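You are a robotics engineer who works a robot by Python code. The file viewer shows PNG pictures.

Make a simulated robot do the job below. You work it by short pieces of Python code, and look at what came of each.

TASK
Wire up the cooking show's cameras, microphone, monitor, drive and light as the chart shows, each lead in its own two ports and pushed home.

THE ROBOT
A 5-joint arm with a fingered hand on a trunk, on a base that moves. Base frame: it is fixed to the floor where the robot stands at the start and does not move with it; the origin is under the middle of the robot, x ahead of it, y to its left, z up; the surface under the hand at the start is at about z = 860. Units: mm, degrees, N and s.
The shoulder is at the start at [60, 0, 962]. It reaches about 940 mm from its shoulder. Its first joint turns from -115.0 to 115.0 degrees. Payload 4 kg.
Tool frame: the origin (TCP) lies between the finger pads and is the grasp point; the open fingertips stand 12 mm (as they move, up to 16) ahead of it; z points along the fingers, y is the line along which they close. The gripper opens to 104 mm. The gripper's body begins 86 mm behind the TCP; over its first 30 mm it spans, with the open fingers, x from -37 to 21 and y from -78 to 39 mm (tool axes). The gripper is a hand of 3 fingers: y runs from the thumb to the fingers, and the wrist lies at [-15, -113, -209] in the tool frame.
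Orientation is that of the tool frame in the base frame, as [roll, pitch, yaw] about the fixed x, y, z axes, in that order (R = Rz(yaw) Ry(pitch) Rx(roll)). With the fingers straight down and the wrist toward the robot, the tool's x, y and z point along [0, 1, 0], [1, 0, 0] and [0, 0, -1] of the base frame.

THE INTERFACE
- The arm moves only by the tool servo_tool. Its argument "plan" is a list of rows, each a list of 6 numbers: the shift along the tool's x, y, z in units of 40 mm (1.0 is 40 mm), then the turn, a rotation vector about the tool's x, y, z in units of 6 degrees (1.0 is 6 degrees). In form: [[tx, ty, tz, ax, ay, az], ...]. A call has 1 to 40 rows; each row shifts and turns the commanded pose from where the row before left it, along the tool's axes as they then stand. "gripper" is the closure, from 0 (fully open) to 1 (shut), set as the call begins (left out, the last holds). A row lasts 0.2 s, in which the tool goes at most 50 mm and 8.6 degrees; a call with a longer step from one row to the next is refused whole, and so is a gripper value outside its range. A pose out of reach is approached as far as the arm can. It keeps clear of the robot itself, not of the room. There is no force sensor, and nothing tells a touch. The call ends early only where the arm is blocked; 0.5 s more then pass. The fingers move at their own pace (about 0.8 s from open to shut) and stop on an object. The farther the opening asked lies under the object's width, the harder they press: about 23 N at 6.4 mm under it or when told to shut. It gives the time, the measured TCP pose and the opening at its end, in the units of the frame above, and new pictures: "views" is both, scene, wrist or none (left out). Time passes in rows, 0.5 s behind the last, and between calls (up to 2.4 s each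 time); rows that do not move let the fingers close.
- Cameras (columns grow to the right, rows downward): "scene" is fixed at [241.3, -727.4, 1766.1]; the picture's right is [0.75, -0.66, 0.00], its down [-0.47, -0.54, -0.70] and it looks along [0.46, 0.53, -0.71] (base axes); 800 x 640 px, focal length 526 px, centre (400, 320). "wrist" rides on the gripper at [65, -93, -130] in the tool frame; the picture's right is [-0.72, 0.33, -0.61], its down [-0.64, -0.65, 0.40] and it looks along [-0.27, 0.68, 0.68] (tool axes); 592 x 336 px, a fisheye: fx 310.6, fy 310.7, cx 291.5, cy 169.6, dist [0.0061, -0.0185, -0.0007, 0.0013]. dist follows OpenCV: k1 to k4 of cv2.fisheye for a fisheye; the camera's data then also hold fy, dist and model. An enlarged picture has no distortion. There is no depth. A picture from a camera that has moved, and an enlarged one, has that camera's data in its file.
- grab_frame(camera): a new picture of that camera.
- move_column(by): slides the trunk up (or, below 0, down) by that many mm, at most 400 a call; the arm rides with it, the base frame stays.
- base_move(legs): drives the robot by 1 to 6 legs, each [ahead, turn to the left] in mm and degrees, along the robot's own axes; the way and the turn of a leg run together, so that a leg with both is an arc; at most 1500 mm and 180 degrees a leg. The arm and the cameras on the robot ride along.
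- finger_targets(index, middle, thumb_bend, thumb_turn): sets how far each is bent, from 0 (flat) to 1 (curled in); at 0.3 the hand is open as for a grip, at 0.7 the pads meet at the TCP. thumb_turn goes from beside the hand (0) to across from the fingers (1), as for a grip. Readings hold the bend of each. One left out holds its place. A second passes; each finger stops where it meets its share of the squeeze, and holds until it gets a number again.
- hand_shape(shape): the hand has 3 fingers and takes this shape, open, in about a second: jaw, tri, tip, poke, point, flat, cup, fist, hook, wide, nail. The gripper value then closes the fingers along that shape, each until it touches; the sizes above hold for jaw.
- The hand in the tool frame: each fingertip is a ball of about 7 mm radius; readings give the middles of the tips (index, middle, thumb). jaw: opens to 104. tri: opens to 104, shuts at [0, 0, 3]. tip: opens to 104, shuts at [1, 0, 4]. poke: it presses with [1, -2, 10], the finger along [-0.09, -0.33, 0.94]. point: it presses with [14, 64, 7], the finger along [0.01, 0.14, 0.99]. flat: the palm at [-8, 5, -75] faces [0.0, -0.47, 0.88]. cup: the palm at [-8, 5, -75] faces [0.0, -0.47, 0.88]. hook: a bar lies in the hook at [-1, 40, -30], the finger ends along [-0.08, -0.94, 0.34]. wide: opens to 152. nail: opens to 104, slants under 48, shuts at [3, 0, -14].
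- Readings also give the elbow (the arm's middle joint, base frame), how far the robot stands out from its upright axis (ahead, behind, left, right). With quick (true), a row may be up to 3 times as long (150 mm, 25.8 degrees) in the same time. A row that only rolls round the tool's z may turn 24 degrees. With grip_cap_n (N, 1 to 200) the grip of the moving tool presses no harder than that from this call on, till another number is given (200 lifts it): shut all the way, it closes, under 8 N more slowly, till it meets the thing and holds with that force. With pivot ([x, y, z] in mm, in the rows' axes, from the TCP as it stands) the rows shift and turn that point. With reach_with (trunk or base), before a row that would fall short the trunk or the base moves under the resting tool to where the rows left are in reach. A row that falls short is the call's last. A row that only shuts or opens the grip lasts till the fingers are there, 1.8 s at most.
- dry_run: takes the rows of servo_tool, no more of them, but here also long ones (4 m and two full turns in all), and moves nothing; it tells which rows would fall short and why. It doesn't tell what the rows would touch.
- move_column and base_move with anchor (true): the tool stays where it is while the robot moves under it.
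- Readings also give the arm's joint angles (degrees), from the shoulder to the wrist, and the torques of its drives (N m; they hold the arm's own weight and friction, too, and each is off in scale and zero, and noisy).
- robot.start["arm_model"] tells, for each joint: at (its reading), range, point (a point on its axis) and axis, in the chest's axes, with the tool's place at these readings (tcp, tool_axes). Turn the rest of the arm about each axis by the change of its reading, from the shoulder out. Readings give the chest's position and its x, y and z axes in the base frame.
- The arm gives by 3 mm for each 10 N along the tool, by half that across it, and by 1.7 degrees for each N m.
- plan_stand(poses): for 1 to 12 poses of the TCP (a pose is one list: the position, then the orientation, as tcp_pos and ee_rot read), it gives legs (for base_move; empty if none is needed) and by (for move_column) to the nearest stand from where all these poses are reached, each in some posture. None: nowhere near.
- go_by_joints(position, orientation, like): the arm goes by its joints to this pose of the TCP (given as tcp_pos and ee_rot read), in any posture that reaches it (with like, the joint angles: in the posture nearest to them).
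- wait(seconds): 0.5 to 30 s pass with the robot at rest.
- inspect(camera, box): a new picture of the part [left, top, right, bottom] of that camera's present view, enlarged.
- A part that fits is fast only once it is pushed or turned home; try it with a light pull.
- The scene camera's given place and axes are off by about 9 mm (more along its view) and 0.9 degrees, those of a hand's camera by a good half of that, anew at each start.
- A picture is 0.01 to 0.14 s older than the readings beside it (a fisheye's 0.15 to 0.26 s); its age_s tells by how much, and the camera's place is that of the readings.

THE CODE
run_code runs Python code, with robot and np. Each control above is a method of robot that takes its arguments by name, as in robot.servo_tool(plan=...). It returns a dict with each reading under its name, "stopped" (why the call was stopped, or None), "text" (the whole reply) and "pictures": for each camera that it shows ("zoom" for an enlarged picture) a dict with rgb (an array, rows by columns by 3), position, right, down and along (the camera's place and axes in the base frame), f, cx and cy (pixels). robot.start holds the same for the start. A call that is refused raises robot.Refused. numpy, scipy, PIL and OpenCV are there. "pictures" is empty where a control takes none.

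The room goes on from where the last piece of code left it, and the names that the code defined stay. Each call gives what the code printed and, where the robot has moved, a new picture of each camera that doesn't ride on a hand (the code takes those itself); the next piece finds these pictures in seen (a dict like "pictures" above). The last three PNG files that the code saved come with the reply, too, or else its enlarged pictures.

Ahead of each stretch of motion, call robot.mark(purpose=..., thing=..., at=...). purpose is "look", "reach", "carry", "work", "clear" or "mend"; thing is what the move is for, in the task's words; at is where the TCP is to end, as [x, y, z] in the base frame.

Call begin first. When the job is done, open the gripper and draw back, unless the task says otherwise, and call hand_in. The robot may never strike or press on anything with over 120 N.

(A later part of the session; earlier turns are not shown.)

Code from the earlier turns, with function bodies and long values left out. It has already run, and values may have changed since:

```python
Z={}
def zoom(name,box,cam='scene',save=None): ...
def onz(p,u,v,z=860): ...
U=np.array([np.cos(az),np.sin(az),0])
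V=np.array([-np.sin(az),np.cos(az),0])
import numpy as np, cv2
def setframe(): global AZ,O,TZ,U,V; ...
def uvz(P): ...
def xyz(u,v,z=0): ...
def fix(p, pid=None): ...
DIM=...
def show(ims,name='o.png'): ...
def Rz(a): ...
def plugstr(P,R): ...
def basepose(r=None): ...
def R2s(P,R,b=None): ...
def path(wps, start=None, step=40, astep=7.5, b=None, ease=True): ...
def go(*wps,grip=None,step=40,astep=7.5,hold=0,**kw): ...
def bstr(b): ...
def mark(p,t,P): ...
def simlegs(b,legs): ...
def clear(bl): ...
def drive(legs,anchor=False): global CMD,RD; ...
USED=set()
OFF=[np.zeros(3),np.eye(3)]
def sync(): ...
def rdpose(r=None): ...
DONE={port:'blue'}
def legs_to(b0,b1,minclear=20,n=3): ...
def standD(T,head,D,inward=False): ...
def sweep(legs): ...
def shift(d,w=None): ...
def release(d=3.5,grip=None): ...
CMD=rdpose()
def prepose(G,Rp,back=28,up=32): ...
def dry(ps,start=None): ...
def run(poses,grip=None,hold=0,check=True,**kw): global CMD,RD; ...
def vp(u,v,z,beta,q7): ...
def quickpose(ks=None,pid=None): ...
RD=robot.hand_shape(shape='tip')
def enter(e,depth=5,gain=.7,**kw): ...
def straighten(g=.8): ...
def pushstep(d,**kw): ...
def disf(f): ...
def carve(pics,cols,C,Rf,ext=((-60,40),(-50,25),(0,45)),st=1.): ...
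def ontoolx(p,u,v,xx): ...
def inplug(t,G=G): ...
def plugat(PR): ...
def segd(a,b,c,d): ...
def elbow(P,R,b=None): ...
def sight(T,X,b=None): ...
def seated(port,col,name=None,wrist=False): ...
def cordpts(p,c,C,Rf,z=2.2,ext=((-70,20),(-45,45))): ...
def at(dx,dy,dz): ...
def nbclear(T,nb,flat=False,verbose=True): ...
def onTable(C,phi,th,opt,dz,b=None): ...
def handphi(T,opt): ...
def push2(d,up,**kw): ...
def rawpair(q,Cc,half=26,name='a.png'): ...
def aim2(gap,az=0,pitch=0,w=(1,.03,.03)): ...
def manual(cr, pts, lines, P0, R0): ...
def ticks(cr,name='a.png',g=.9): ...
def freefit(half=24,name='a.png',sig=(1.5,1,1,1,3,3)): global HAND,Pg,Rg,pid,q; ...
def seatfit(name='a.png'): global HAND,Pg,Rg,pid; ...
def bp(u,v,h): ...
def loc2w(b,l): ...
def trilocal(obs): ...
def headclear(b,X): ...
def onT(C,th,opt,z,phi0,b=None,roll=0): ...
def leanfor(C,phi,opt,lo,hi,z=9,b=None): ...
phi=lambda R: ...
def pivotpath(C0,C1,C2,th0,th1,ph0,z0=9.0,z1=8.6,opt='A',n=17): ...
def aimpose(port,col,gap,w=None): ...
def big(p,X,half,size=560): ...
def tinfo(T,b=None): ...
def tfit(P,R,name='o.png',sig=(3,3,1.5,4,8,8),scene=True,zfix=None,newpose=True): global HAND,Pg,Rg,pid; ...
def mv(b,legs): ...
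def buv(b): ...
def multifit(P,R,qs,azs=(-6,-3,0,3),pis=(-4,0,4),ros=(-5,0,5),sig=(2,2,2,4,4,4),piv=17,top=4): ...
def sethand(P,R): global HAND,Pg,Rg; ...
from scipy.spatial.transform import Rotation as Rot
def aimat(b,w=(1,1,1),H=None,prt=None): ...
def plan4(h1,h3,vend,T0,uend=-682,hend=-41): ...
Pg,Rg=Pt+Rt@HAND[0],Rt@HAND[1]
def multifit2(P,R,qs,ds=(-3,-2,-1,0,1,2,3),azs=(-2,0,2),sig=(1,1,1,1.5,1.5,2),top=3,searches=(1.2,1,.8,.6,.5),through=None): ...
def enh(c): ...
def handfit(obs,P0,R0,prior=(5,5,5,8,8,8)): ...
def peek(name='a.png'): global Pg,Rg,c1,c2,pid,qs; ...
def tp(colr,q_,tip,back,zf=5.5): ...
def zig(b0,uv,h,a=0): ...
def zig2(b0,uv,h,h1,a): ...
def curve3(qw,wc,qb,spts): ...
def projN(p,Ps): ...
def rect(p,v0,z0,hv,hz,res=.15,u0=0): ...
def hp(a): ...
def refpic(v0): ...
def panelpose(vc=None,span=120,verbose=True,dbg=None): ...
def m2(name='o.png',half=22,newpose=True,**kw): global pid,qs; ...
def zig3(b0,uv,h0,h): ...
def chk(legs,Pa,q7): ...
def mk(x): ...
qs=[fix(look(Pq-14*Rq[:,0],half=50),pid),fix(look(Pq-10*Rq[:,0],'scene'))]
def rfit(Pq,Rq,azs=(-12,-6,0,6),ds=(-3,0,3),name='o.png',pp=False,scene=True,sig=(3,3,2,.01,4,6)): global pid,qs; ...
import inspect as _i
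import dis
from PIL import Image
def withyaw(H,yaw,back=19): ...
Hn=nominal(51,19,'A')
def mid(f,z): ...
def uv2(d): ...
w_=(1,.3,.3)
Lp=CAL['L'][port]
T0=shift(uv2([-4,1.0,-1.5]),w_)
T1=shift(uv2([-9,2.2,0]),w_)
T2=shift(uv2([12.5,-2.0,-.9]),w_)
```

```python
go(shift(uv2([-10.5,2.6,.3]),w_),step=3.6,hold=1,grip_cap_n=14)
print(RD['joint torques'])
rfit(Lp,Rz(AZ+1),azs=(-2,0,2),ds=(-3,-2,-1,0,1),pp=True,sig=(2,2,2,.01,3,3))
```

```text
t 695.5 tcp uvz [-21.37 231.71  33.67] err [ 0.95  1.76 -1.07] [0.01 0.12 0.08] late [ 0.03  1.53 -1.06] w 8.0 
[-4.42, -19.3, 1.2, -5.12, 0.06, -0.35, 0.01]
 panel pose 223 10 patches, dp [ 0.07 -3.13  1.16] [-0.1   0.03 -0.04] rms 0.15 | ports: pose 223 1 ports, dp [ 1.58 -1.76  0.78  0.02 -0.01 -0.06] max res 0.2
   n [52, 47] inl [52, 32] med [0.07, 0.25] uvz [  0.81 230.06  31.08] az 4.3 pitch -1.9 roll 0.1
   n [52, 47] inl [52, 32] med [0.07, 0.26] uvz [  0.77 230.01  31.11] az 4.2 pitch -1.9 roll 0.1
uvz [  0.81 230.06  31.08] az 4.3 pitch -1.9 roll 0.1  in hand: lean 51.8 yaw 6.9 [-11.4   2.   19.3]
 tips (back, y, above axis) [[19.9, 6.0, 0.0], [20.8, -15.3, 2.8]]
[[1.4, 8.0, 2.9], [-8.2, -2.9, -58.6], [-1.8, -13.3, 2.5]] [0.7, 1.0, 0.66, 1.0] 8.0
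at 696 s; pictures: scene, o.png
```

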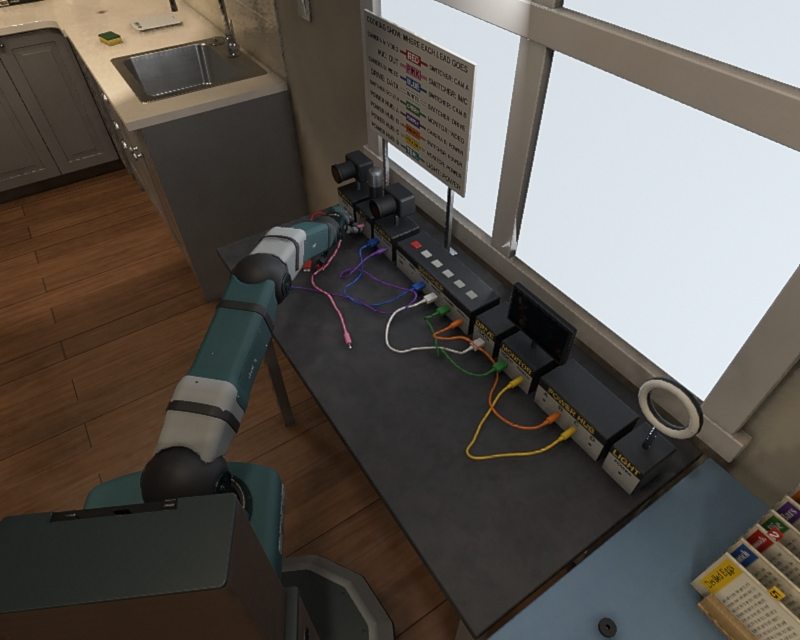

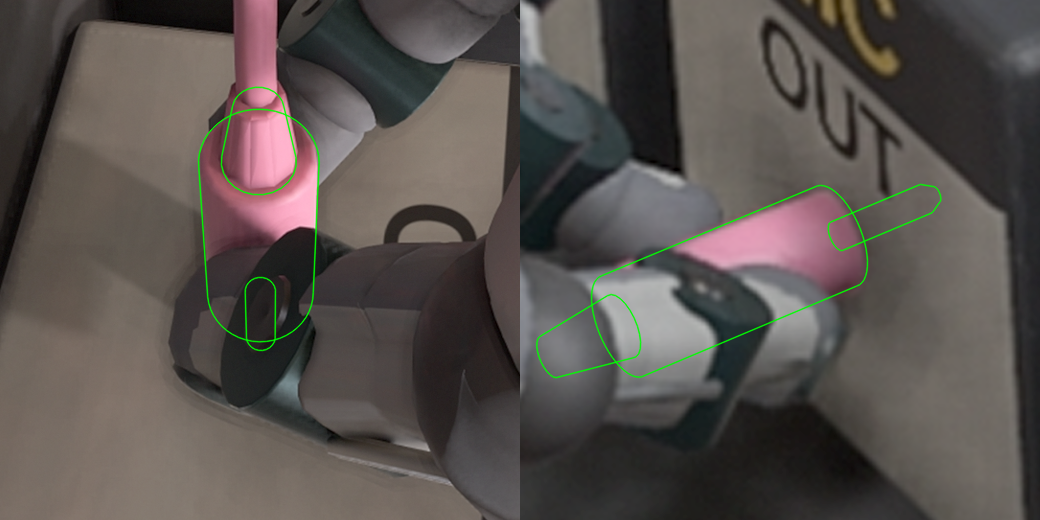

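```python
release(3,grip=.78)
print(USED,DONE)
c=fix(zoom('k2',[290,240,450,368]) or Z['k2']) if False else None
zoom('k2',[280,225,450,361]); qa=fix(Z['k2']); Image.fromarray(qa['rgb']).save('a.png')
zoom('k2b',[316,316,382,369]); qb=fix(Z['k2b']); Image.fromarray(qb['rgb']).save('b.png')
```

```text
t 696.4 tcp uvz [-22.7  230.76  34.9 ] err [-3.38  0.81  0.16] [0.08 0.07 0.14] late [-0.11 -0.65 -1.43] w 22.6 
{'camB_power', 'sw_camB', 'hubB', 'mon_power', 'mic_out', 'hubC', 'sw_power', 'sw_screen', 'drive_data', 'camB_video', 'sw_drive', 'mon_video'} {'sw_camB': 'blue', 'camB_video': 'blue', 'mon_power': 'yellow', 'hubC': 'yellow', 'sw_power': 'orange', 'hubB': 'orange', 'camB_power': 'purple', 'sw_drive': 'white', 'drive_data': 'white', 'mon_video': 'green', 'sw_screen': 'green', 'mic_out': 'pink'}
at 696 s; pictures: scene, a.png, k2b.png, b.png
```

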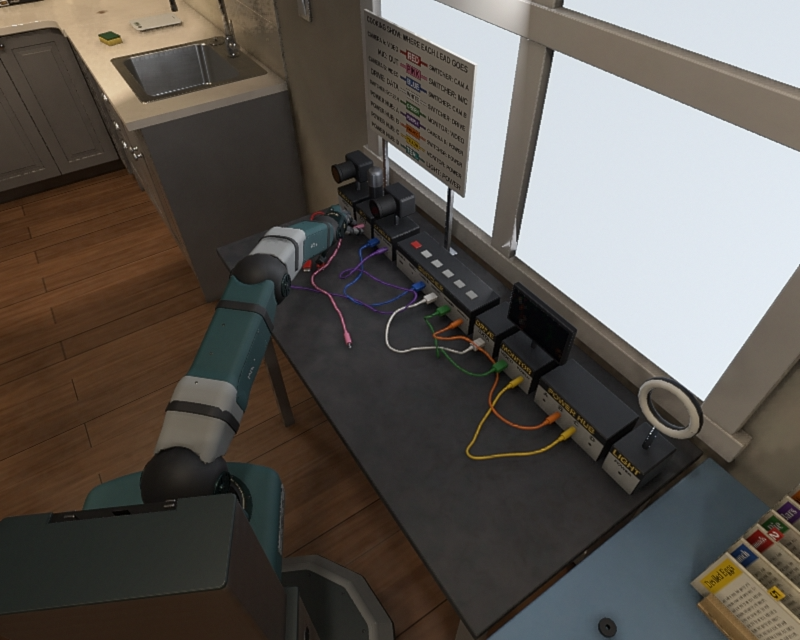

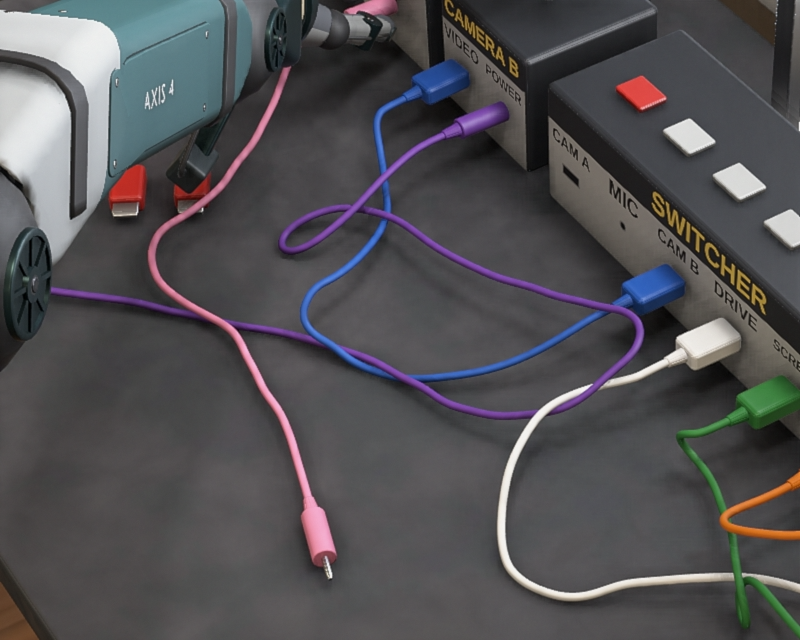

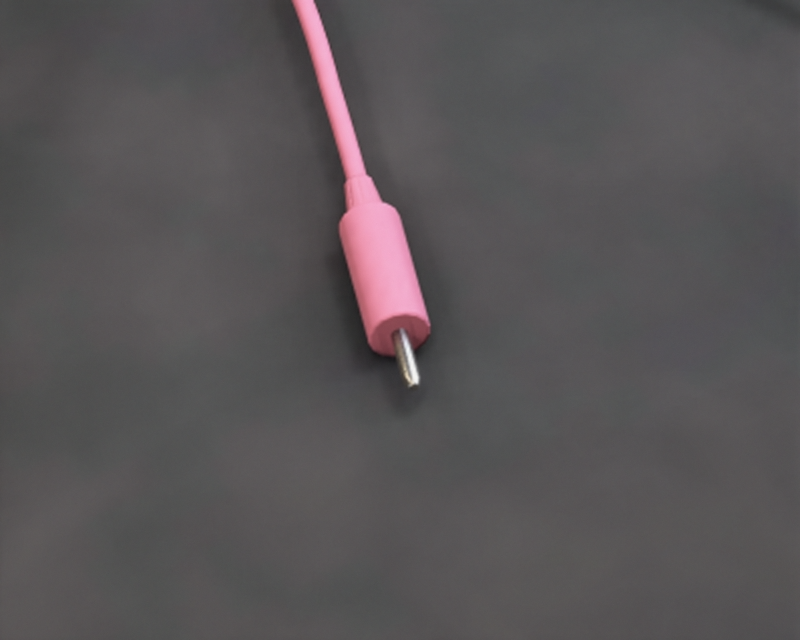

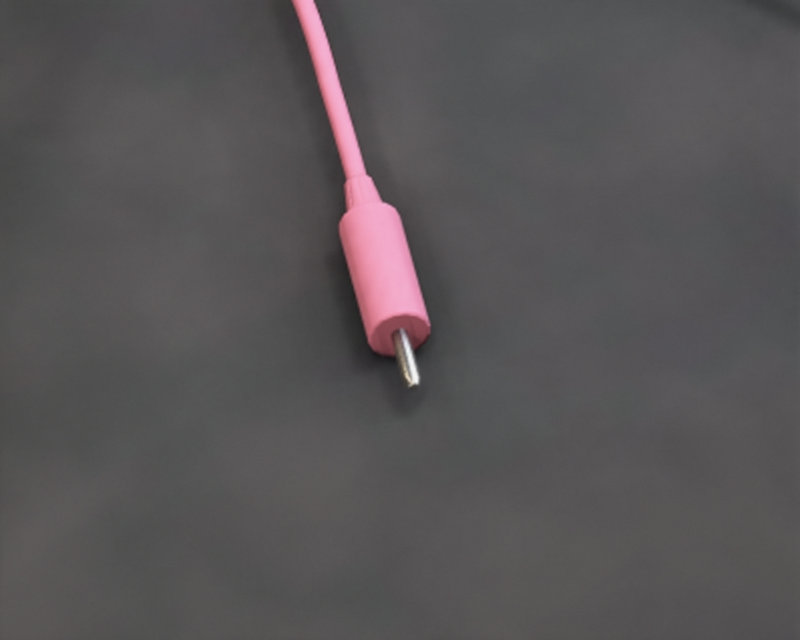

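```python
P2,R2,ov=tp('pink',qb,(414,384),(364,207))
K2=(P2,R2); print(plugstr(P2,R2)); show([ov],'a.png')
zt=xyz(0,0,1.5)[2]
for nm,px in dict(p1=(305,490),p2=(275,405),p3=(235,332),p4=(155,270),p5=(160,232),p6=(215,190),white1=(502,530),white2=(570,596),white3=(545,412),pur1=(510,415),pur2=(350,355),blue1=(305,310),blue2=(400,378),loop=(285,245)).items():
    print(nm,uvz(onz(qa,*px,zt)).round(0))
print(bstr(basepose()))
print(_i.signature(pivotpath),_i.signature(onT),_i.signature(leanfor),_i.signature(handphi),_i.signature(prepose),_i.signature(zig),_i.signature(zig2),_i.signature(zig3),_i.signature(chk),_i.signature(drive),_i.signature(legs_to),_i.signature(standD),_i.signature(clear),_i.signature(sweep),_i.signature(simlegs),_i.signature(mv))
```

```text
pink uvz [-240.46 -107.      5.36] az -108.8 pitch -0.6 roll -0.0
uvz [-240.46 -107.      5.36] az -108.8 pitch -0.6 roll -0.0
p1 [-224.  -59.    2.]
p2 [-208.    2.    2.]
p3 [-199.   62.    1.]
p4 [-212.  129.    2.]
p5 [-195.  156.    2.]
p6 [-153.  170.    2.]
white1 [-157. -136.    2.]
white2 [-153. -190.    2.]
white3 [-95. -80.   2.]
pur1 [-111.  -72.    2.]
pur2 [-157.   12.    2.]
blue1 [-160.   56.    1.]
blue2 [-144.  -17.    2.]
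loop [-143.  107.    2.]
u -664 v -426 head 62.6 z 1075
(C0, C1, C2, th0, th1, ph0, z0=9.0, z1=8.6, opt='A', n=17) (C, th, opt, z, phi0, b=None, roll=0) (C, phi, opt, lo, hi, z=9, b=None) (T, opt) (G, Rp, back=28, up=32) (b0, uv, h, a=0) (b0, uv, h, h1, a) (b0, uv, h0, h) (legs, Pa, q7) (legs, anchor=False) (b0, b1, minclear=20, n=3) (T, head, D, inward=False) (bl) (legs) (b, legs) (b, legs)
at 696 s; pictures: a.png
```

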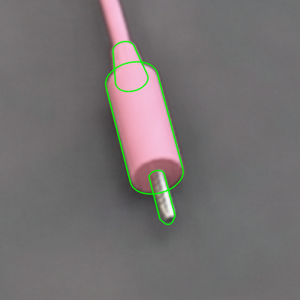

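```python
col='pink'; port='sw_mic'
OFF[0]*=0;OFF[1]=np.eye(3)
C0=uvz(P2-19*R2[:,0])[:2]; ph=-108.8; print(C0)
for th in (-65,-60,-55,-50,-45,-40,-30,-15,0,15,30,45,51):
    try:
        T=onT(C0,th,'A',7.8,ph if th<0 else -40); print(th,'phi %.1f'%handphi(T,'A'),tinfo(T))
    except Exception as ex: print(th,ex)
for yw in (0,-5,-10):
    HAND=withyaw(Hn,yw)
    for w in [(1,.05,.05),(1,.3,.3)]: print(yw,w,tinfo(aimpose('sw_mic','pink',3,w)))
dis.dis(pivotpath)
```

```text
[-234.35  -89.01]
-65 phi -148.3 tcp [-1142.  -263.    11.] D 750 ok False q [-109.   93.   13.  144. -106.] beta -70 cam [-1269.  -231.   124.]
-60 phi -147.0 tcp [-1142.  -263.    11.] D 741 ok False q [-109.   92.   13.  141. -109.] beta -66 cam [-1261.  -228.   131.]
-55 phi -145.4 tcp [-1141.  -263.    11.] D 731 ok False q [-109.   91.   13.  139. -113.] beta -63 cam [-1253.  -225.   138.]
-50 phi -143.5 tcp [-1141.  -263.    11.] D 720 ok False q [-109.   90.   13.  136. -117.] beta -59 cam [-1244.  -222.   144.]
-45 phi -141.3 tcp [-1141.  -262.    12.] D 709 ok False q [-109.   89.   13.  134. -121.] beta -56 cam [-1236.  -219.   149.]
-40 phi -138.6 tcp [-1141.  -262.    12.] D 697 ok False q [-109.   86.   17.  130. -126.] beta -52 cam [-1229.  -215.   153.]
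-30 phi -132.0 tcp [-1140.  -262.    12.] D 674 ok False q [-109.   71.   42.  113. -136.] beta -46 cam [-1216.  -206.   157.]
-15 phi -118.3 tcp [-1139.  -261.    12.] D 644 ok False q [-108.   61.   58.  101. -156.] beta -40 cam [-1209.  -192.   154.]
0 phi -101.0 tcp [-1139.  -260.    12.] D 628 ok False q [-106.   57.   64.   96.  180.] beta -37 cam [-1219.  -179.   142.]
15 phi -83.9 tcp [-1140.  -259.    11.] D 636 ok False q [-105.   59.   61.  100.  156.] beta -40 cam [-1243.  -174.   121.]
30 phi -70.8 tcp [-1140.  -258.    10.] D 662 ok False q [-103.   66.   49.  111.  136.] beta -46 cam [-1269.  -175.    91.]
45 phi -62.2 tcp [-1141.  -257.     9.] D 695 ok False q [-102.   82.   23.  131.  121.] beta -56 cam [-1288.  -180.    57.]
51 phi -59.7 tcp [-1141.  -257.     9.] D 709 ok False q [-102.   88.   13.  138.  116.] beta -60 cam [-1294.  -182.    42.]
 aim uvz [-17.04 -11.53  31.3 ] az -0.1 pitch 0.1 roll -17.7 536
0 (1, 0.05, 0.05) tcp [-39.  -9.  35.] D 536 ok True q [ 29.  44.  92.  -4. -81.] beta 49 cam [-181.  -89.   95.]
 aim uvz [-17.   -10.63  30.87] az -3.8 pitch 1.8 roll -11.0 524
0 (1, 0.3, 0.3) tcp [-39.  -8.  34.] D 524 ok True q [ 29.  44.  95. -13. -75.] beta 54 cam [-187.  -84.   80.]
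 aim uvz [-17.04 -11.53  31.3 ] az -0.1 pitch 0.1 roll -24.5 549
-5 (1, 0.05, 0.05) tcp [-39.  -9.  35.] D 549 ok True q [ 29.  44.  88.   4. -87.] beta 43 cam [-172.  -92.  108.]
 aim uvz [-16.99 -10.49  30.71] az -4.4 pitch 2.5 roll -17.4 534
-5 (1, 0.3, 0.3) tcp [-39.  -7.  34.] D 534 ok True q [ 29.  44.  92.  -6. -82.] beta 50 cam [-181.  -88.   91.]
 aim uvz [-17.04 -11.53  31.29] az -0.1 pitch 0.1 roll -30.5 564
-10 (1, 0.05, 0.05) tcp [-39.  -9.  35.] D 564 ok True q [ 28.  45.  84.  12. -93.] beta 38 cam [-162.  -93.  122.]
 aim uvz [-16.98 -10.44  30.55] az -4.6 pitch 3.2 roll -23.5 547
-10 (1, 0.3, 0.3) tcp [-39.  -7.  33.] D 547 ok True q [ 28.  45.  89.   2. -87.] beta 45 cam [-173.  -90.  103.]
  3           RESUME                   0

  4           BUILD_LIST               0
              STORE_FAST_LOAD_FAST   165 (out, ph0)
              STORE_FAST              11 (ph)

  5           LOAD_GLOBAL              0 (np)
              LOAD_ATTR                3 (linspace + NULL|self)
              LOAD_CONST               1 (0)
              LOAD_CONST               2 (1)
              LOAD_FAST                9 (n)
              LOAD_CONST               2 (1)
              BINARY_OP                0 (+)
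              CALL                     3
              LOAD_CONST               2 (1)
              LOAD_CONST               0 (None)
              BINARY_SLICE
              GET_ITER
      L1:     FOR_ITER               104 (to L2)
              STORE_FAST              12 (t)

  6           LOAD_CONST               2 (1)
              LOAD_FAST               12 (t)
              BINARY_OP               10 (-)
              LOAD_CONST               3 (2)
              BINARY_OP                8 (**)
              LOAD_FAST                0 (C0)
              BINARY_OP                5 (*)
              LOAD_CONST               3 (2)
              LOAD_FAST               12 (t)
              BINARY_OP                5 (*)
              LOAD_CONST               2 (1)
              LOAD_FAST               12 (t)
              BINARY_OP               10 (-)
              BINARY_OP                5 (*)
              LOAD_CONST               3 (2)
              LOAD_FAST                1 (C1)
              BINARY_OP                5 (*)
              LOAD_CONST               4 (0.5)
              LOAD_FAST_LOAD_FAST      2 (C0, C2)
              BINARY_OP                0 (+)
              BINARY_OP                5 (*)
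              BINARY_OP               10 (-)
              BINARY_OP                5 (*)
              BINARY_OP                0 (+)
              LOAD_FAST_LOAD_FAST    204 (t, t)
              BINARY_OP                5 (*)
              LOAD_FAST                2 (C2)
              BINARY_OP                5 (*)
              BINARY_OP                0 (+)
              STORE_FAST              13 (C)
              LOAD_GLOBAL              5 (onT + NULL)
              LOAD_FAST_LOAD_FAST    211 (C, th0)
              LOAD_FAST_LOAD_FAST     67 (th1, th0)
              BINARY_OP               10 (-)
              LOAD_FAST               12 (t)
              BINARY_OP                5 (*)
              BINARY_OP                0 (+)
              LOAD_FAST_LOAD_FAST    134 (opt, z0)
              LOAD_FAST_LOAD_FAST    118 (z1, z0)
              BINARY_OP               10 (-)
              LOAD_FAST               12 (t)
              BINARY_OP                5 (*)
              BINARY_OP                0 (+)
              LOAD_FAST               11 (ph)
              CALL                     5
              STORE_FAST              14 (T)
              LOAD_GLOBAL              7 (handphi + NULL)
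              LOAD_FAST_LOAD_FAST    232 (T, opt)
              CALL                     2
              STORE_FAST_LOAD_FAST   186 (ph, out)
              LOAD_ATTR                9 (append + NULL|self)
              LOAD_FAST               14 (T)
              CALL                     1
              POP_TOP
              JUMP_BACKWARD          106 (to L1)

  5   L2:     END_FOR
              POP_TOP

  7           LOAD_FAST               10 (out)
              RETURN_VALUE
at 696 s; pictures: none, as the robot has not moved
```

```python
C0=(P2-19*R2[:,0])[:2]
for th in (-65,-60,-55,-50,-45,-40,-30,-15,0,15,30,45,51):
    try:
        T=onT(C0,th,'A',7.8,ph if th<0 else -40); print(th,'phi %.1f'%handphi(T,'A'),tinfo(T))
    except Exception as ex: print(th,ex)
```

```text
-65 phi -109.8 tcp [-235.  -92.   11.] D 295 ok True q [ 32.  42. 142. -75.  74.] beta 70 cam [-354. -146.  124.]
-60 phi -108.5 tcp [-235.  -92.   11.] D 294 ok True q [ 32.  38. 142. -67.  71.] beta 66 cam [-349. -139.  131.]
-55 phi -106.9 tcp [-235.  -91.   11.] D 296 ok True q [ 32.  35. 142. -60.  67.] beta 63 cam [-345. -131.  138.]
-50 phi -105.0 tcp [-234.  -91.   11.] D 300 ok True q [ 32.  32. 141. -53.  63.] beta 59 cam [-340. -124.  144.]
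-45 phi -102.6 tcp [-234.  -91.   12.] D 306 ok True q [ 32.  30. 140. -46.  59.] beta 56 cam [-336. -116.  149.]
-40 phi -99.8 tcp [-234.  -90.   12.] D 314 ok True q [ 32.  28. 139. -39.  54.] beta 52 cam [-333. -109.  153.]
-30 phi -92.6 tcp [-234.  -90.   12.] D 333 ok True q [ 32.  25. 135. -27.  44.] beta 46 cam [-328.  -95.  157.]
-15 phi -77.1 tcp [-234.  -88.   12.] D 362 ok True q [ 31.  24. 130. -13.  24.] beta 40 cam [-332.  -82.  154.]
0 phi -56.4 tcp [-235.  -87.   12.] D 379 ok True q [ 29.  24. 127.  -7.  -0.] beta 37 cam [-348.  -86.  142.]
15 phi -35.5 tcp [-236.  -87.   11.] D 372 ok True q [ 27.  24. 128. -11. -24.] beta 40 cam [-368. -108.  121.]
30 phi -19.4 tcp [-237.  -87.   10.] D 346 ok True q [ 26.  24. 133. -23. -44.] beta 46 cam [-382. -136.   91.]
45 phi -8.7 tcp [-238.  -88.    9.] D 316 ok True q [ 24.  27. 138. -41. -59.] beta 56 cam [-388. -160.   57.]
51 phi -5.7 tcp [-238.  -88.    9.] D 307 ok True q [ 24.  29. 140. -49. -64.] beta 60 cam [-388. -168.   42.]
at 696 s; pictures: none, as the robot has not moved
```

```python
th0=-53
G=onT(C0,th0,'A',8.0,ph); print(tinfo(G),handphi(G,'A'))
sG=R2s(*G); s0=R2s(*CMD); u0=uvz(CMD[0]); ug=uvz(G[0])
W1=vp(u0[0]-12,u0[1]-1,u0[2]+26,s0[0],s0[1])
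W2=vp(-110,185,115,62,-42)
W3=vp(-225,-20,100,55,35)
PRE=vp(ug[0],ug[1]-3,ug[2]+26,sG[0],sG[1])
ps=path([W1],step=14,ease=False)+path([W2,W3,PRE],start=W1,step=44,astep=8)
for p in ps: print(tinfo(p))
print(dry(ps)[:100])
```

```text
tcp [-234.  -91.   12.] D 297 ok True q [ 32.  34. 142. -57.  66.] beta 61 cam [-343. -128.  141.] -106.19525434162864
tcp [-23. 230.  43.] D 660 ok True q [ 17.  68.  50.  -4. -54.] beta 66 cam [-168.  138.   64.]
tcp [-27. 229.  52.] D 656 ok True q [ 17.  67.  52.  -4. -54.] beta 66 cam [-172.  137.   73.]
tcp [-31. 229.  61.] D 653 ok True q [ 16.  65.  54.  -4. -54.] beta 66 cam [-176.  136.   81.]
tcp [-47. 220.  72.] D 637 ok True q [ 16.  60.  61.  -6. -52.] beta 65 cam [-192.  129.   96.]
tcp [-79. 203.  93.] D 606 ok True q [ 16.  52.  72.  -7. -47.] beta 64 cam [-224.  115.  125.]
tcp [-108.  183.  111.] D 577 ok True q [ 15.  45.  81.  -8. -41.] beta 62 cam [-254.   99.  152.]
tcp [-123.  163.  113.] D 556 ok True q [ 16.  41.  87.  -9. -34.] beta 61 cam [-270.   87.  162.]
tcp [-133.  143.  112.] D 537 ok True q [ 17.  38.  92. -10. -26.] beta 61 cam [-282.   75.  169.]
tcp [-144.  124.  111.] D 517 ok True q [ 18.  35.  97. -12. -19.] beta 60 cam [-292.   63.  176.]
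tcp [-155.  105.  109.] D 498 ok True q [ 19.  33. 101. -13. -12.] beta 59 cam [-301.   51.  183.]
tcp [-165.   86.  108.] D 478 ok True q [ 19.  30. 106. -15.  -5.] beta 59 cam [-310.   38.  190.]
tcp [-176.   67.  106.] D 458 ok True q [ 20.  28. 110. -16.   2.] beta 58 cam [-317.   25.  196.]
tcp [-186.   49.  105.] D 438 ok True q [ 21.  25. 115. -17.   9.] beta 57 cam [-324.   12.  203.]
tcp [-197.   30.  104.] D 417 ok True q [ 23.  23. 119. -19.  16.] beta 57 cam [-330.   -3.  209.]
tcp [-207.   11.  102.] D 397 ok True q [ 24.  21. 123. -20.  23.] beta 56 cam [-335.  -18.  215.]
tcp [-217.   -7.  100.] D 376 ok True q [ 25.  19. 127. -21.  30.] beta 56 cam [-339.  -34.  220.]
tcp [-224.  -25.   94.] D 356 ok True q [ 26.  18. 131. -25.  37.] beta 56 cam [-341.  -51.  218.]
tcp [-228.  -41.   82.] D 337 ok True q [ 27.  19. 135. -30.  44.] beta 57 cam [-342.  -68.  209.]
tcp [-230.  -57.   69.] D 320 ok True q [ 29.  21. 138. -37.  50.] beta 58 cam [-342.  -86.  197.]
tcp [-232.  -73.   55.] D 305 ok True q [ 30.  24. 141. -44.  57.] beta 60 cam [-342. -105.  184.]
tcp [-234.  -89.   42.] D 292 ok True q [ 32.  27. 143. -51.  64.] beta 61 cam [-343. -125.  171.]
tcp [-234.  -94.   38.] D 289 ok True q [ 32.  28. 143. -53.  66.] beta 61 cam [-343. -131.  167.]
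every row is in reach
at 696 s; pictures: scene
```

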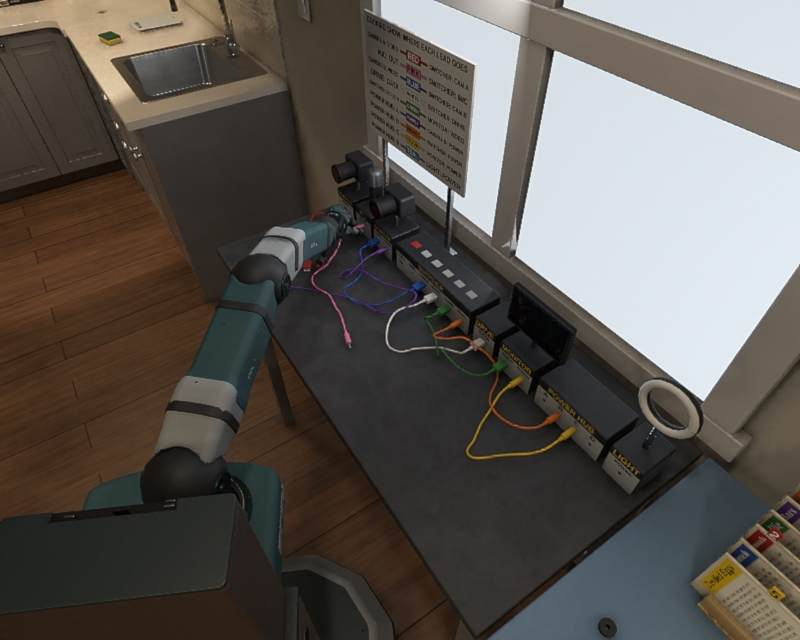

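```python
mark('reach','pink lead, plug for the switcher MIC port',G[0])
run(ps,hold=1,check=False,grip=.78)
pid=quickpose()
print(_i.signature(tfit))
rfit(P2,R2,azs=(-3,0,3),ds=(-3,0,3),sig=(3,3,2,.01,2,4))
seated('mic_out','pink','a.png')
```

```text
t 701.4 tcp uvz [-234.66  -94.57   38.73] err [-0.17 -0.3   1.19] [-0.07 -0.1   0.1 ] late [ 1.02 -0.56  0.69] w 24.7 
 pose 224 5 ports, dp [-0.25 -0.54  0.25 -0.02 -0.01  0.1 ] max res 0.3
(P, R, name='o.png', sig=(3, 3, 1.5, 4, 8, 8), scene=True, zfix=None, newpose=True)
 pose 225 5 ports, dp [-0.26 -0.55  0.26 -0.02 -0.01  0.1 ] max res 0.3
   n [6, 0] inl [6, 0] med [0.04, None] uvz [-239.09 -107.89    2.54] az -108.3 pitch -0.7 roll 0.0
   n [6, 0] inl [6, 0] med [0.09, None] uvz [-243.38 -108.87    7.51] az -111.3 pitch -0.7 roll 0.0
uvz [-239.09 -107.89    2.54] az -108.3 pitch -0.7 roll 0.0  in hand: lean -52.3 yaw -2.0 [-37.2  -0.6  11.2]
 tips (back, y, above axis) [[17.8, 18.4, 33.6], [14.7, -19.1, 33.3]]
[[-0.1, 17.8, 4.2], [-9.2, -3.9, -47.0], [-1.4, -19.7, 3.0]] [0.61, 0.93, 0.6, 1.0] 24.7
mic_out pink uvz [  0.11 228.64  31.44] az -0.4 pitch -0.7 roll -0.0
at 701 s; pictures: scene, o.png
```

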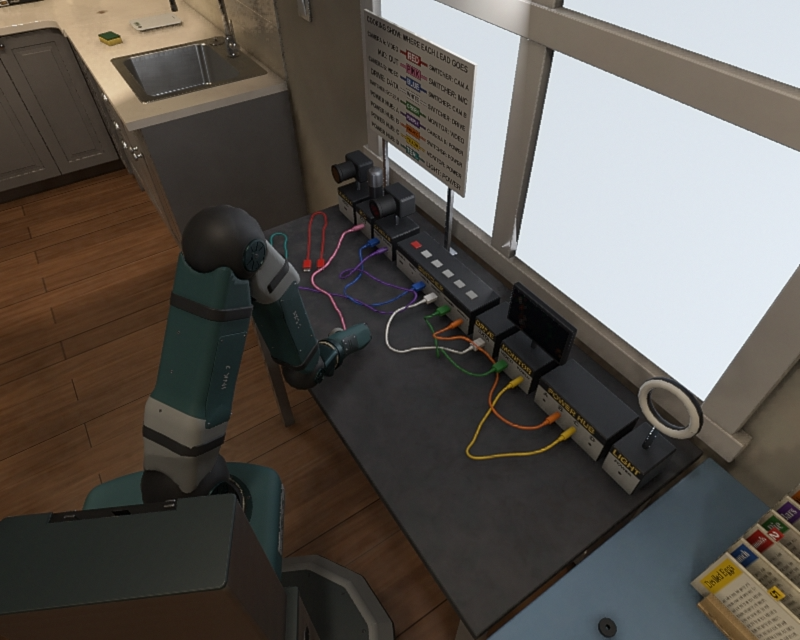

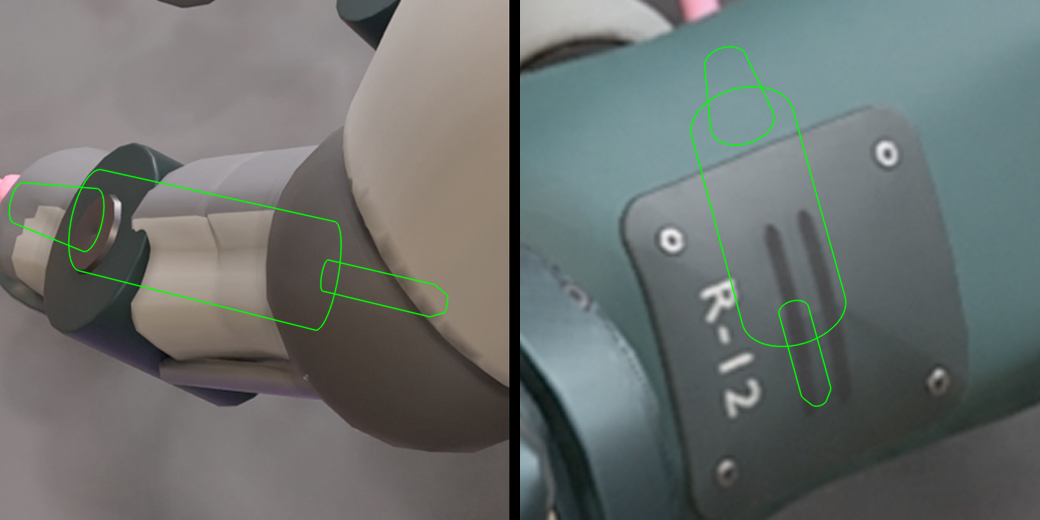

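```python
G=onT(C0+(.4*U+.8*V)[:2],th0,'A',7.0,ph)
go(G,step=10,hold=2)
rfit(P2,R2,azs=(-3,0,3),ds=(-2,0,2),sig=(2,2,1,.01,1,3),scene=False)
```

```text
t 702.7 tcp uvz [-233.28  -89.93   12.24] err [0.81 0.54 1.7 ] [ 0.05 -0.07  0.03] late [0.98 0.73 1.11] w 24.7 
 pose 226 5 ports, dp [-0.13 -0.9  -0.01  0.02 -0.    0.04] max res 0.3
   n [64] inl [62] med [0.04] uvz [-238.14 -106.64    3.42] az -108.1 pitch 0.0 roll 0.0
   n [64] inl [62] med [0.04] uvz [-238.03 -106.65    3.28] az -107.9 pitch -0.2 roll 0.0
uvz [-238.14 -106.64    3.42] az -108.1 pitch 0.0 roll 0.0  in hand: lean -53.1 yaw -2.1 [-17.   -0.3  -7.9]
 tips (back, y, above axis) [[20.5, 18.1, 6.2], [18.0, -19.6, 6.6]]
[[-0.1, 17.8, 4.2], [-9.2, -3.9, -47.0], [-0.5, -19.9, 3.1]] [0.61, 0.93, 0.6, 1.0] 24.7
at 703 s; pictures: scene, o.png
```

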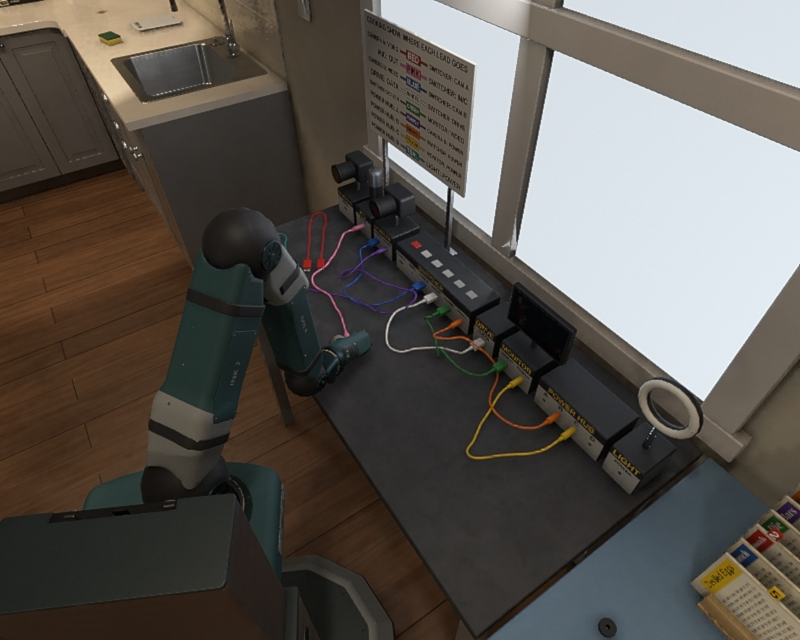

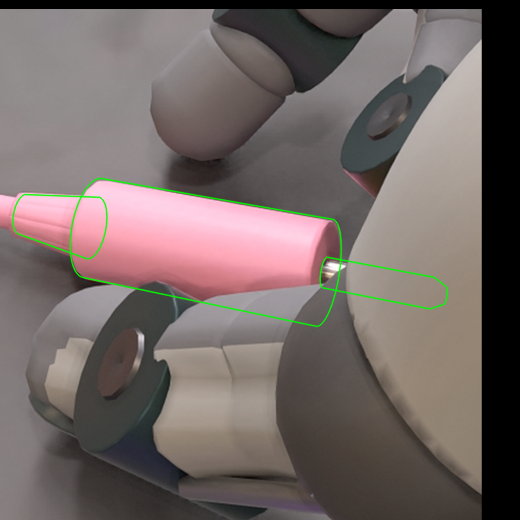

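```python
D0=dict(DIM['jack'])
for dW,L_ in ((12.2,30),(12.0,30),(11.9,30),(12.0,29.6)):
    DIM['jack'].update(W=dW,H=dW,L=L_)
    Pq,Rq=multifit2(P2,R2,qs,azs=(0,),ds=(-1,0,1),sig=(3,3,3,.01,1,3),searches=(3,2,1.5,1,.8,.6,.5),top=1)
    print(dW,L_,plugstr(Pq,Rq))
DIM['jack'].update(D0)
print(DIM)
```

```text
n [64] inl [62] med [0.04] uvz [-237.95 -106.64    3.18] az -107.9 pitch -0.3 roll 0.0
12.2 30 uvz [-237.95 -106.64    3.18] az -107.9 pitch -0.3 roll 0.0
   n [65] inl [59] med [0.06] uvz [-238.46 -106.77    3.97] az -107.8 pitch -0.3 roll 0.0
12.0 30 uvz [-238.46 -106.77    3.97] az -107.8 pitch -0.3 roll 0.0
   n [66] inl [60] med [0.06] uvz [-238.7  -106.82    4.34] az -107.8 pitch -0.3 roll 0.0
11.9 30 uvz [-238.7  -106.82    4.34] az -107.8 pitch -0.3 roll 0.0
   n [65] inl [60] med [0.05] uvz [-239.33 -106.87    5.06] az -107.8 pitch -0.3 roll 0.0
12.0 29.6 uvz [-239.33 -106.87    5.06] az -107.8 pitch -0.3 roll 0.0
{'dc': {'L': 30, 'W': 12.0, 'H': 12.0, 'tl': 9, 'tw': 5.5, 'th': 5.5}, 'jack': {'L': 30, 'W': 12.2, 'H': 12.2, 'tl': 14, 'tw': 3.5, 'th': 3.5}, 'hdmi': {'L': 30, 'W': 19, 'H': 12.2, 'tl': 9, 'tw': 14, 'th': 4.5, 'r': 2.8}, 'usb': {'L': 30, 'W': 19, 'H': 12.2, 'tl': 9, 'tw': 12, 'th': 4.5, 'r': 2.8}}
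at 703 s; pictures: none, as the robot has not moved
```

```python
DIM['jack'].update(W=12.0,H=12.0,L=29.6)
Cs=C0+(.2*U+.8*V)[:2]
G=onT(Cs,th0,'A',4.9,ph)
C1=xyz(-228,-84,0)[:2]; C2=xyz(-200,-62,0)[:2]
pv=pivotpath(Cs,C1,C2,th0,52,ph,z0=5.8,z1=6.3,n=20)
for p in pv[::2]+pv[-1:]: print('%.0f'%handphi(p,'A'),tinfo(p))
print(dry([G]+pv)[:100])
print(max(np.degrees(Rot.from_matrix(a_[1].T@b_[1]).magnitude()) for a_,b_ in zip([G]+pv,pv)))
```

```text
-104 tcp [-234.  -91.   10.] D 303 ok True q [ 32.  31. 141. -50.  61.] beta 58 cam [-338. -120.  144.]
-98 tcp [-234.  -90.   10.] D 319 ok True q [ 32.  27. 138. -36.  52.] beta 50 cam [-331. -105.  152.]
-90 tcp [-233.  -89.   10.] D 340 ok True q [ 31.  25. 134. -23.  40.] beta 44 cam [-327.  -91.  155.]
-79 tcp [-232.  -87.   10.] D 363 ok True q [ 31.  24. 130. -14.  26.] beta 40 cam [-329.  -81.  153.]
-65 tcp [-230.  -84.   10.] D 381 ok True q [ 30.  25. 126.  -8.   9.] beta 37 cam [-336.  -79.  146.]
-49 tcp [-227.  -81.   10.] D 390 ok True q [ 28.  25. 124.  -7.  -8.] beta 37 cam [-347.  -85.  134.]
-35 tcp [-224.  -77.    9.] D 387 ok True q [ 27.  26. 125. -10. -24.] beta 40 cam [-356.  -99.  118.]
-23 tcp [-219.  -74.    9.] D 377 ok True q [ 26.  26. 127. -17. -39.] beta 44 cam [-361. -115.   99.]
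-14 tcp [-214.  -69.    8.] D 363 ok True q [ 25.  28. 130. -27. -51.] beta 50 cam [-362. -128.   76.]
-8 tcp [-208.  -64.    8.] D 352 ok True q [ 24.  30. 132. -39. -60.] beta 57 cam [-358. -138.   51.]
-5 tcp [-204.  -61.    8.] D 348 ok True q [ 24.  33. 132. -46. -65.] beta 60 cam [-354. -142.   37.]
every row is in reach
9.254018785730457
at 703 s; pictures: scene
```

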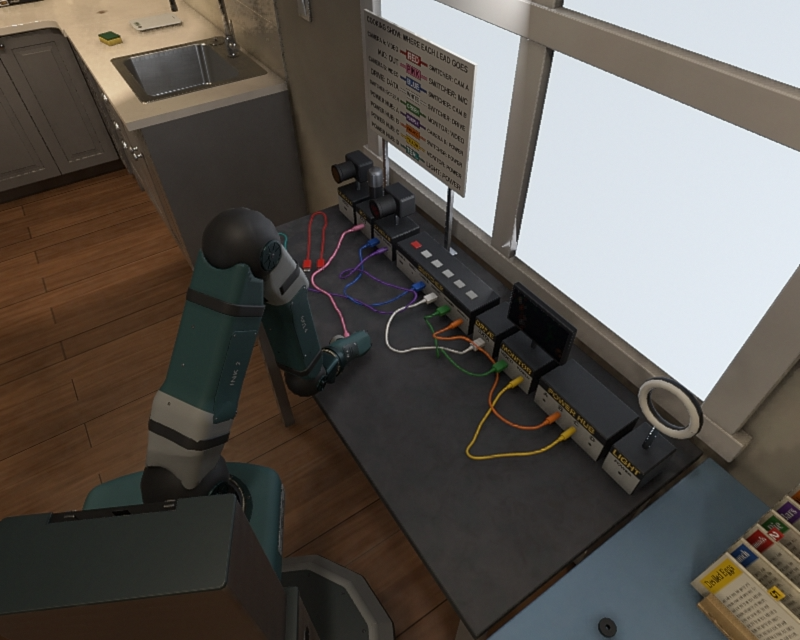

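```python
pv=pivotpath(Cs,C1,C2,th0,52,ph,z0=5.8,z1=6.3,n=23)
print(max(np.degrees(Rot.from_matrix(a_[1].T@b_[1]).magnitude()) for a_,b_ in zip([G]+pv,pv)))
run([G])
run([],grip=1,hold=1,grip_cap_n=5)
print(RD['fingertips'],RD['gripper_width'])
if RD['gripper_width']>4 and RD['gripper_width']<13:
    mark('carry','pink lead, plug turned toward the switcher',pv[-1][0])
    run(pv,hold=2,check=False,grip_cap_n=3.5)
    h=Rz(AZ-8)
    Pq=np.append(C2,xyz(0,0,5.2)[2])+19*h[:,0]
    rfit(Pq,h,azs=(-24,-16,-8,0,6),ds=(-6,-3,0,3,6),sig=(3,3,1,.01,3,8))
```

```text
8.054311640836897
t 703.4 tcp uvz [-235.82  -89.82   11.93] err [-1.54  0.66  3.48] [ 0.27 -0.09  0.08] late [0.13 0.99 2.29] w 24.8 
t 704.1 tcp uvz [-234.99  -89.68    9.34] err [-0.71  0.8   0.9 ] [ 0.18 -0.08  0.08] late [ 0.33 -0.07  0.31] w 19.9 
[[1.5, 11.3, 2.3], [-8.8, -4.5, -51.0], [2.8, -12.5, 2.0]] 19.9
at 704 s; pictures: scene
```

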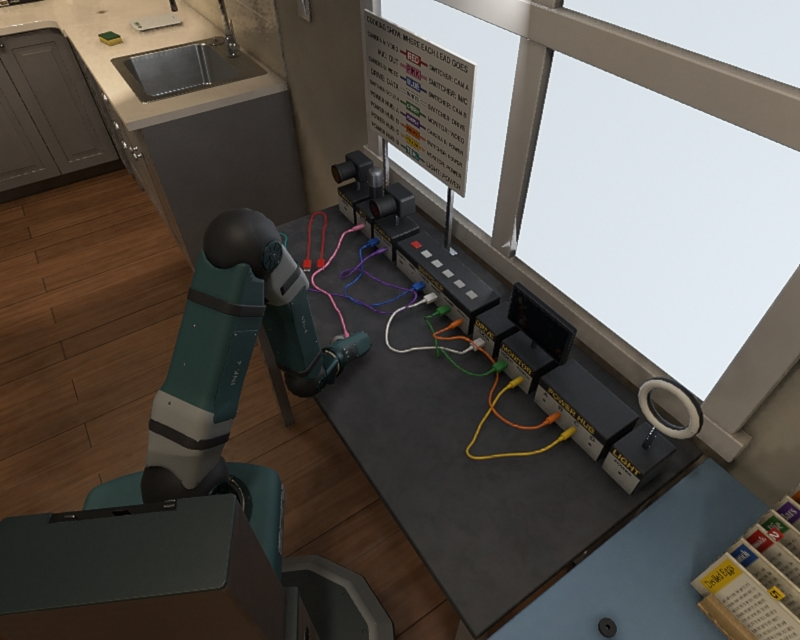

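```python
rfit(P2,R2,azs=(-3,0,3),ds=(-2,0,2),sig=(2,2,1,.01,1,3),scene=False)
dis.dis(rdpose)
```

```text
pose 227 5 ports, dp [ 0.25 -0.95  0.36 -0.03 -0.02  0.05] max res 0.4
   n [46] inl [46] med [0.03] uvz [-240.24 -106.49    5.05] az -108.6 pitch -0.1 roll 0.0
   n [46] inl [46] med [0.03] uvz [-240.12 -106.5     4.91] az -108.4 pitch -0.3 roll -0.0
uvz [-240.24 -106.49    5.05] az -108.6 pitch -0.1 roll 0.0  in hand: lean -53.1 yaw -2.6 [-13.8  -1.  -10.7]
 tips (back, y, above axis) [[20.1, 12.3, 4.4], [19.6, -11.5, 5.7]]
[[1.5, 11.3, 2.3], [-8.8, -4.5, -51.0], [2.8, -12.5, 2.0]] [0.69, 0.96, 0.62, 1.0] 19.9
 12           RESUME                   0

 13           LOAD_FAST                0 (r)
              POP_JUMP_IF_NOT_NONE    82 (to L2)

 14           LOAD_GLOBAL              0 (NOW)
              LOAD_CONST               1 (1)
              BINARY_SUBSCR
              LOAD_GLOBAL              2 (RD)
              LOAD_CONST               2 ('time')
              BINARY_SUBSCR
              COMPARE_OP             119 (bool(!=))
              POP_JUMP_IF_FALSE       10 (to L1)
              LOAD_GLOBAL              5 (sync + NULL)
              CALL                     0
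              POP_TOP

 15   L1:     LOAD_GLOBAL              0 (NOW)
              LOAD_CONST               3 (0)
              BINARY_SUBSCR
              LOAD_CONST               3 (0)
              BINARY_SUBSCR
              LOAD_ATTR                7 (copy + NULL|self)
              CALL                     0
              LOAD_GLOBAL              0 (NOW)
              LOAD_CONST               3 (0)
              BINARY_SUBSCR
              LOAD_CONST               1 (1)
              BINARY_SUBSCR
              LOAD_ATTR                7 (copy + NULL|self)
              CALL                     0
              BUILD_TUPLE              2
              RETURN_VALUE

 16   L2:     LOAD_GLOBAL              8 (np)
              LOAD_ATTR               11 (array + NULL|self)
              LOAD_FAST                0 (r)
              LOAD_CONST               4 ('tcp_pos')
              BINARY_SUBSCR
              LOAD_GLOBAL             12 (float)
              CALL                     2
              LOAD_GLOBAL             14 (Rot)
              LOAD_ATTR               17 (from_euler + NULL|self)
              LOAD_CONST               5 ('xyz')
              LOAD_FAST                0 (r)
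              LOAD_CONST               6 ('ee_rot')
              BINARY_SUBSCR
              LOAD_CONST               7 (True)
              LOAD_CONST               8 (('degrees',))
              CALL_KW                  3
              LOAD_ATTR               19 (as_matrix + NULL|self)
              CALL                     0
              BUILD_TUPLE              2
              RETURN_VALUE
at 704 s; pictures: o.png
```

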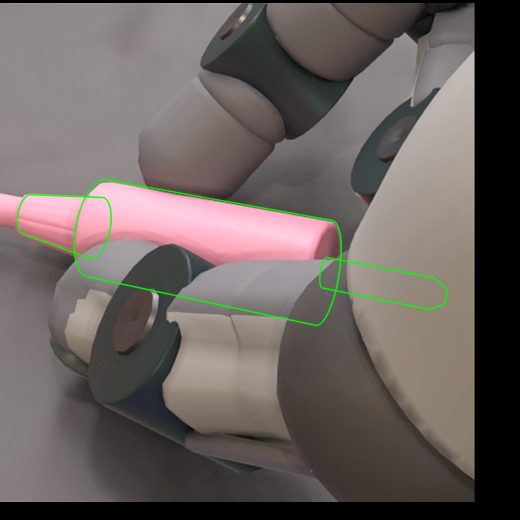

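```python
pv=pivotpath(Cs,C1,C2,th0,52,ph,z0=6.4,z1=6.2,n=23)
mark('carry','pink lead, plug turned toward the switcher',pv[-1][0])
run(pv,hold=2,check=False,grip_cap_n=3.5)
h=Rz(AZ-8)
Pq=np.append(C2,xyz(0,0,5.2)[2])+19*h[:,0]
rfit(Pq,h,azs=(-24,-16,-8,0,6),ds=(-6,-3,0,3,6),sig=(3,3,1,.01,3,8))
```

```text
t 709.2 tcp uvz [-206.62  -61.14    9.67] err [-2.69 -0.01  2.25] [-0.16 -0.19  0.4 ] late [-0.02  1.5  -0.06] w 9.5 
 pose 228 2 ports, dp [ 0.6  -1.4  -1.31  0.06  0.07 -0.12] max res 0.2
   n [28, 66] inl [24, 49] med [0.12, 0.13] uvz [-180.35  -68.55    4.56] az -18.4 pitch 2.7 roll -0.3
   n [27, 66] inl [23, 49] med [0.09, 0.1] uvz [-180.16  -68.04    4.07] az -17.2 pitch 1.5 roll 0.0
uvz [-180.35  -68.55    4.56] az -18.4 pitch 2.7 roll -0.3  in hand: lean 49.4 yaw -13.4 [-12.9  -3.9  22.8]
 tips (back, y, above axis) [[26.1, 14.0, 2.1], [20.8, -8.0, 2.9]]
[[0.8, 10.1, 3.6], [-9.4, -4.1, -54.3], [0.0, -11.9, 3.2]] [0.67, 0.98, 0.67, 1.0] 9.5
at 709 s; pictures: scene, o.png
```

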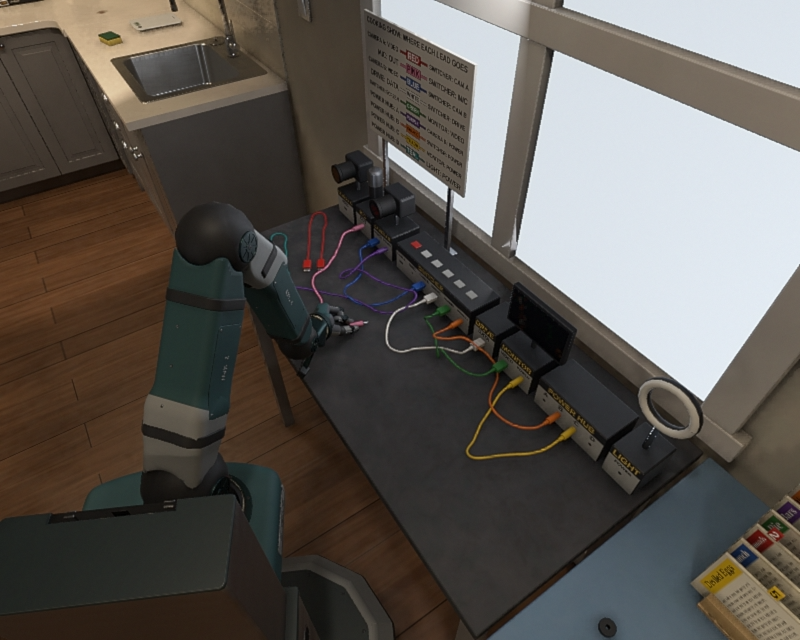

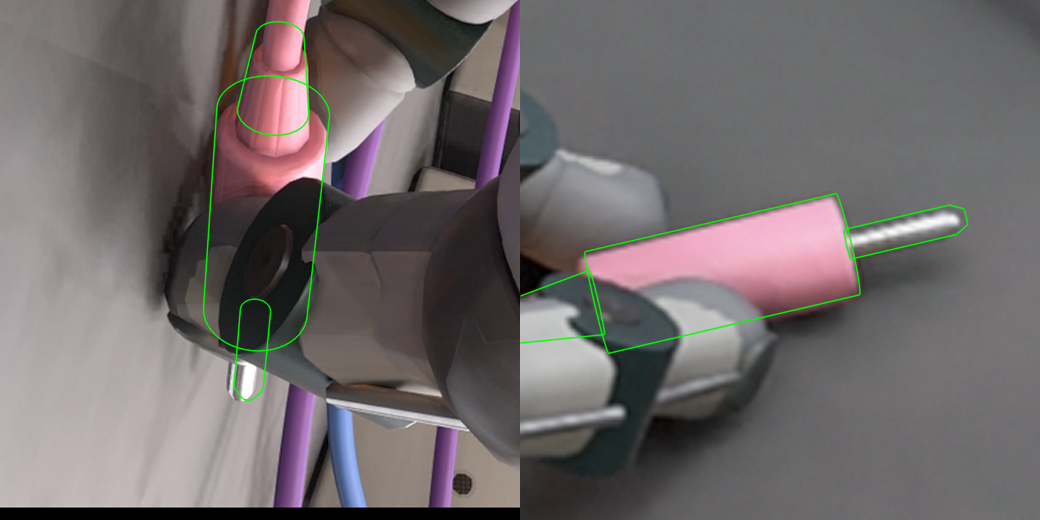

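```python
Pq=Pg.copy(); Pq[2]=xyz(0,0,5.2)[2]
rfit(Pq,Rz(AZ-12),azs=(-6,-3,0,3,6),ds=(-6,-4,-2,0,2),sig=(3,3,1,.01,3,8),pp=True)
r=robot.grab_frame(camera='wrist')
Image.fromarray(r['pictures']['wrist']['rgb']).resize((1184,672),Image.LANCZOS).save('w.png')
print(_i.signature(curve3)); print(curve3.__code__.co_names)
```

```text
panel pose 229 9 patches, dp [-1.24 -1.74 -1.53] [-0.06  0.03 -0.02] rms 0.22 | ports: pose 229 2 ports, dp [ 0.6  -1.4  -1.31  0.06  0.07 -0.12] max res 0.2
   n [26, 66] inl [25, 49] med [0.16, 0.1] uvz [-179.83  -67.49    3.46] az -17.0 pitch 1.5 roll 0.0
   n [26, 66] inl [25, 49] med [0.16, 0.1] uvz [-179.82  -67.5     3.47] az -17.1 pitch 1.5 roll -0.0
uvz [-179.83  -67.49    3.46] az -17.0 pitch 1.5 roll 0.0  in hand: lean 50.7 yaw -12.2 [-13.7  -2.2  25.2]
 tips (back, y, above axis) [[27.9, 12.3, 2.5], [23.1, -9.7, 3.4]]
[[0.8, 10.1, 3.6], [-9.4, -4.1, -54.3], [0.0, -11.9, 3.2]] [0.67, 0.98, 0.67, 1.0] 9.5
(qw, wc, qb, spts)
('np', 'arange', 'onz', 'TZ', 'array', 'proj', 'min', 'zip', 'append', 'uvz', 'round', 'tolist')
at 709 s; pictures: o.png, w.png
```

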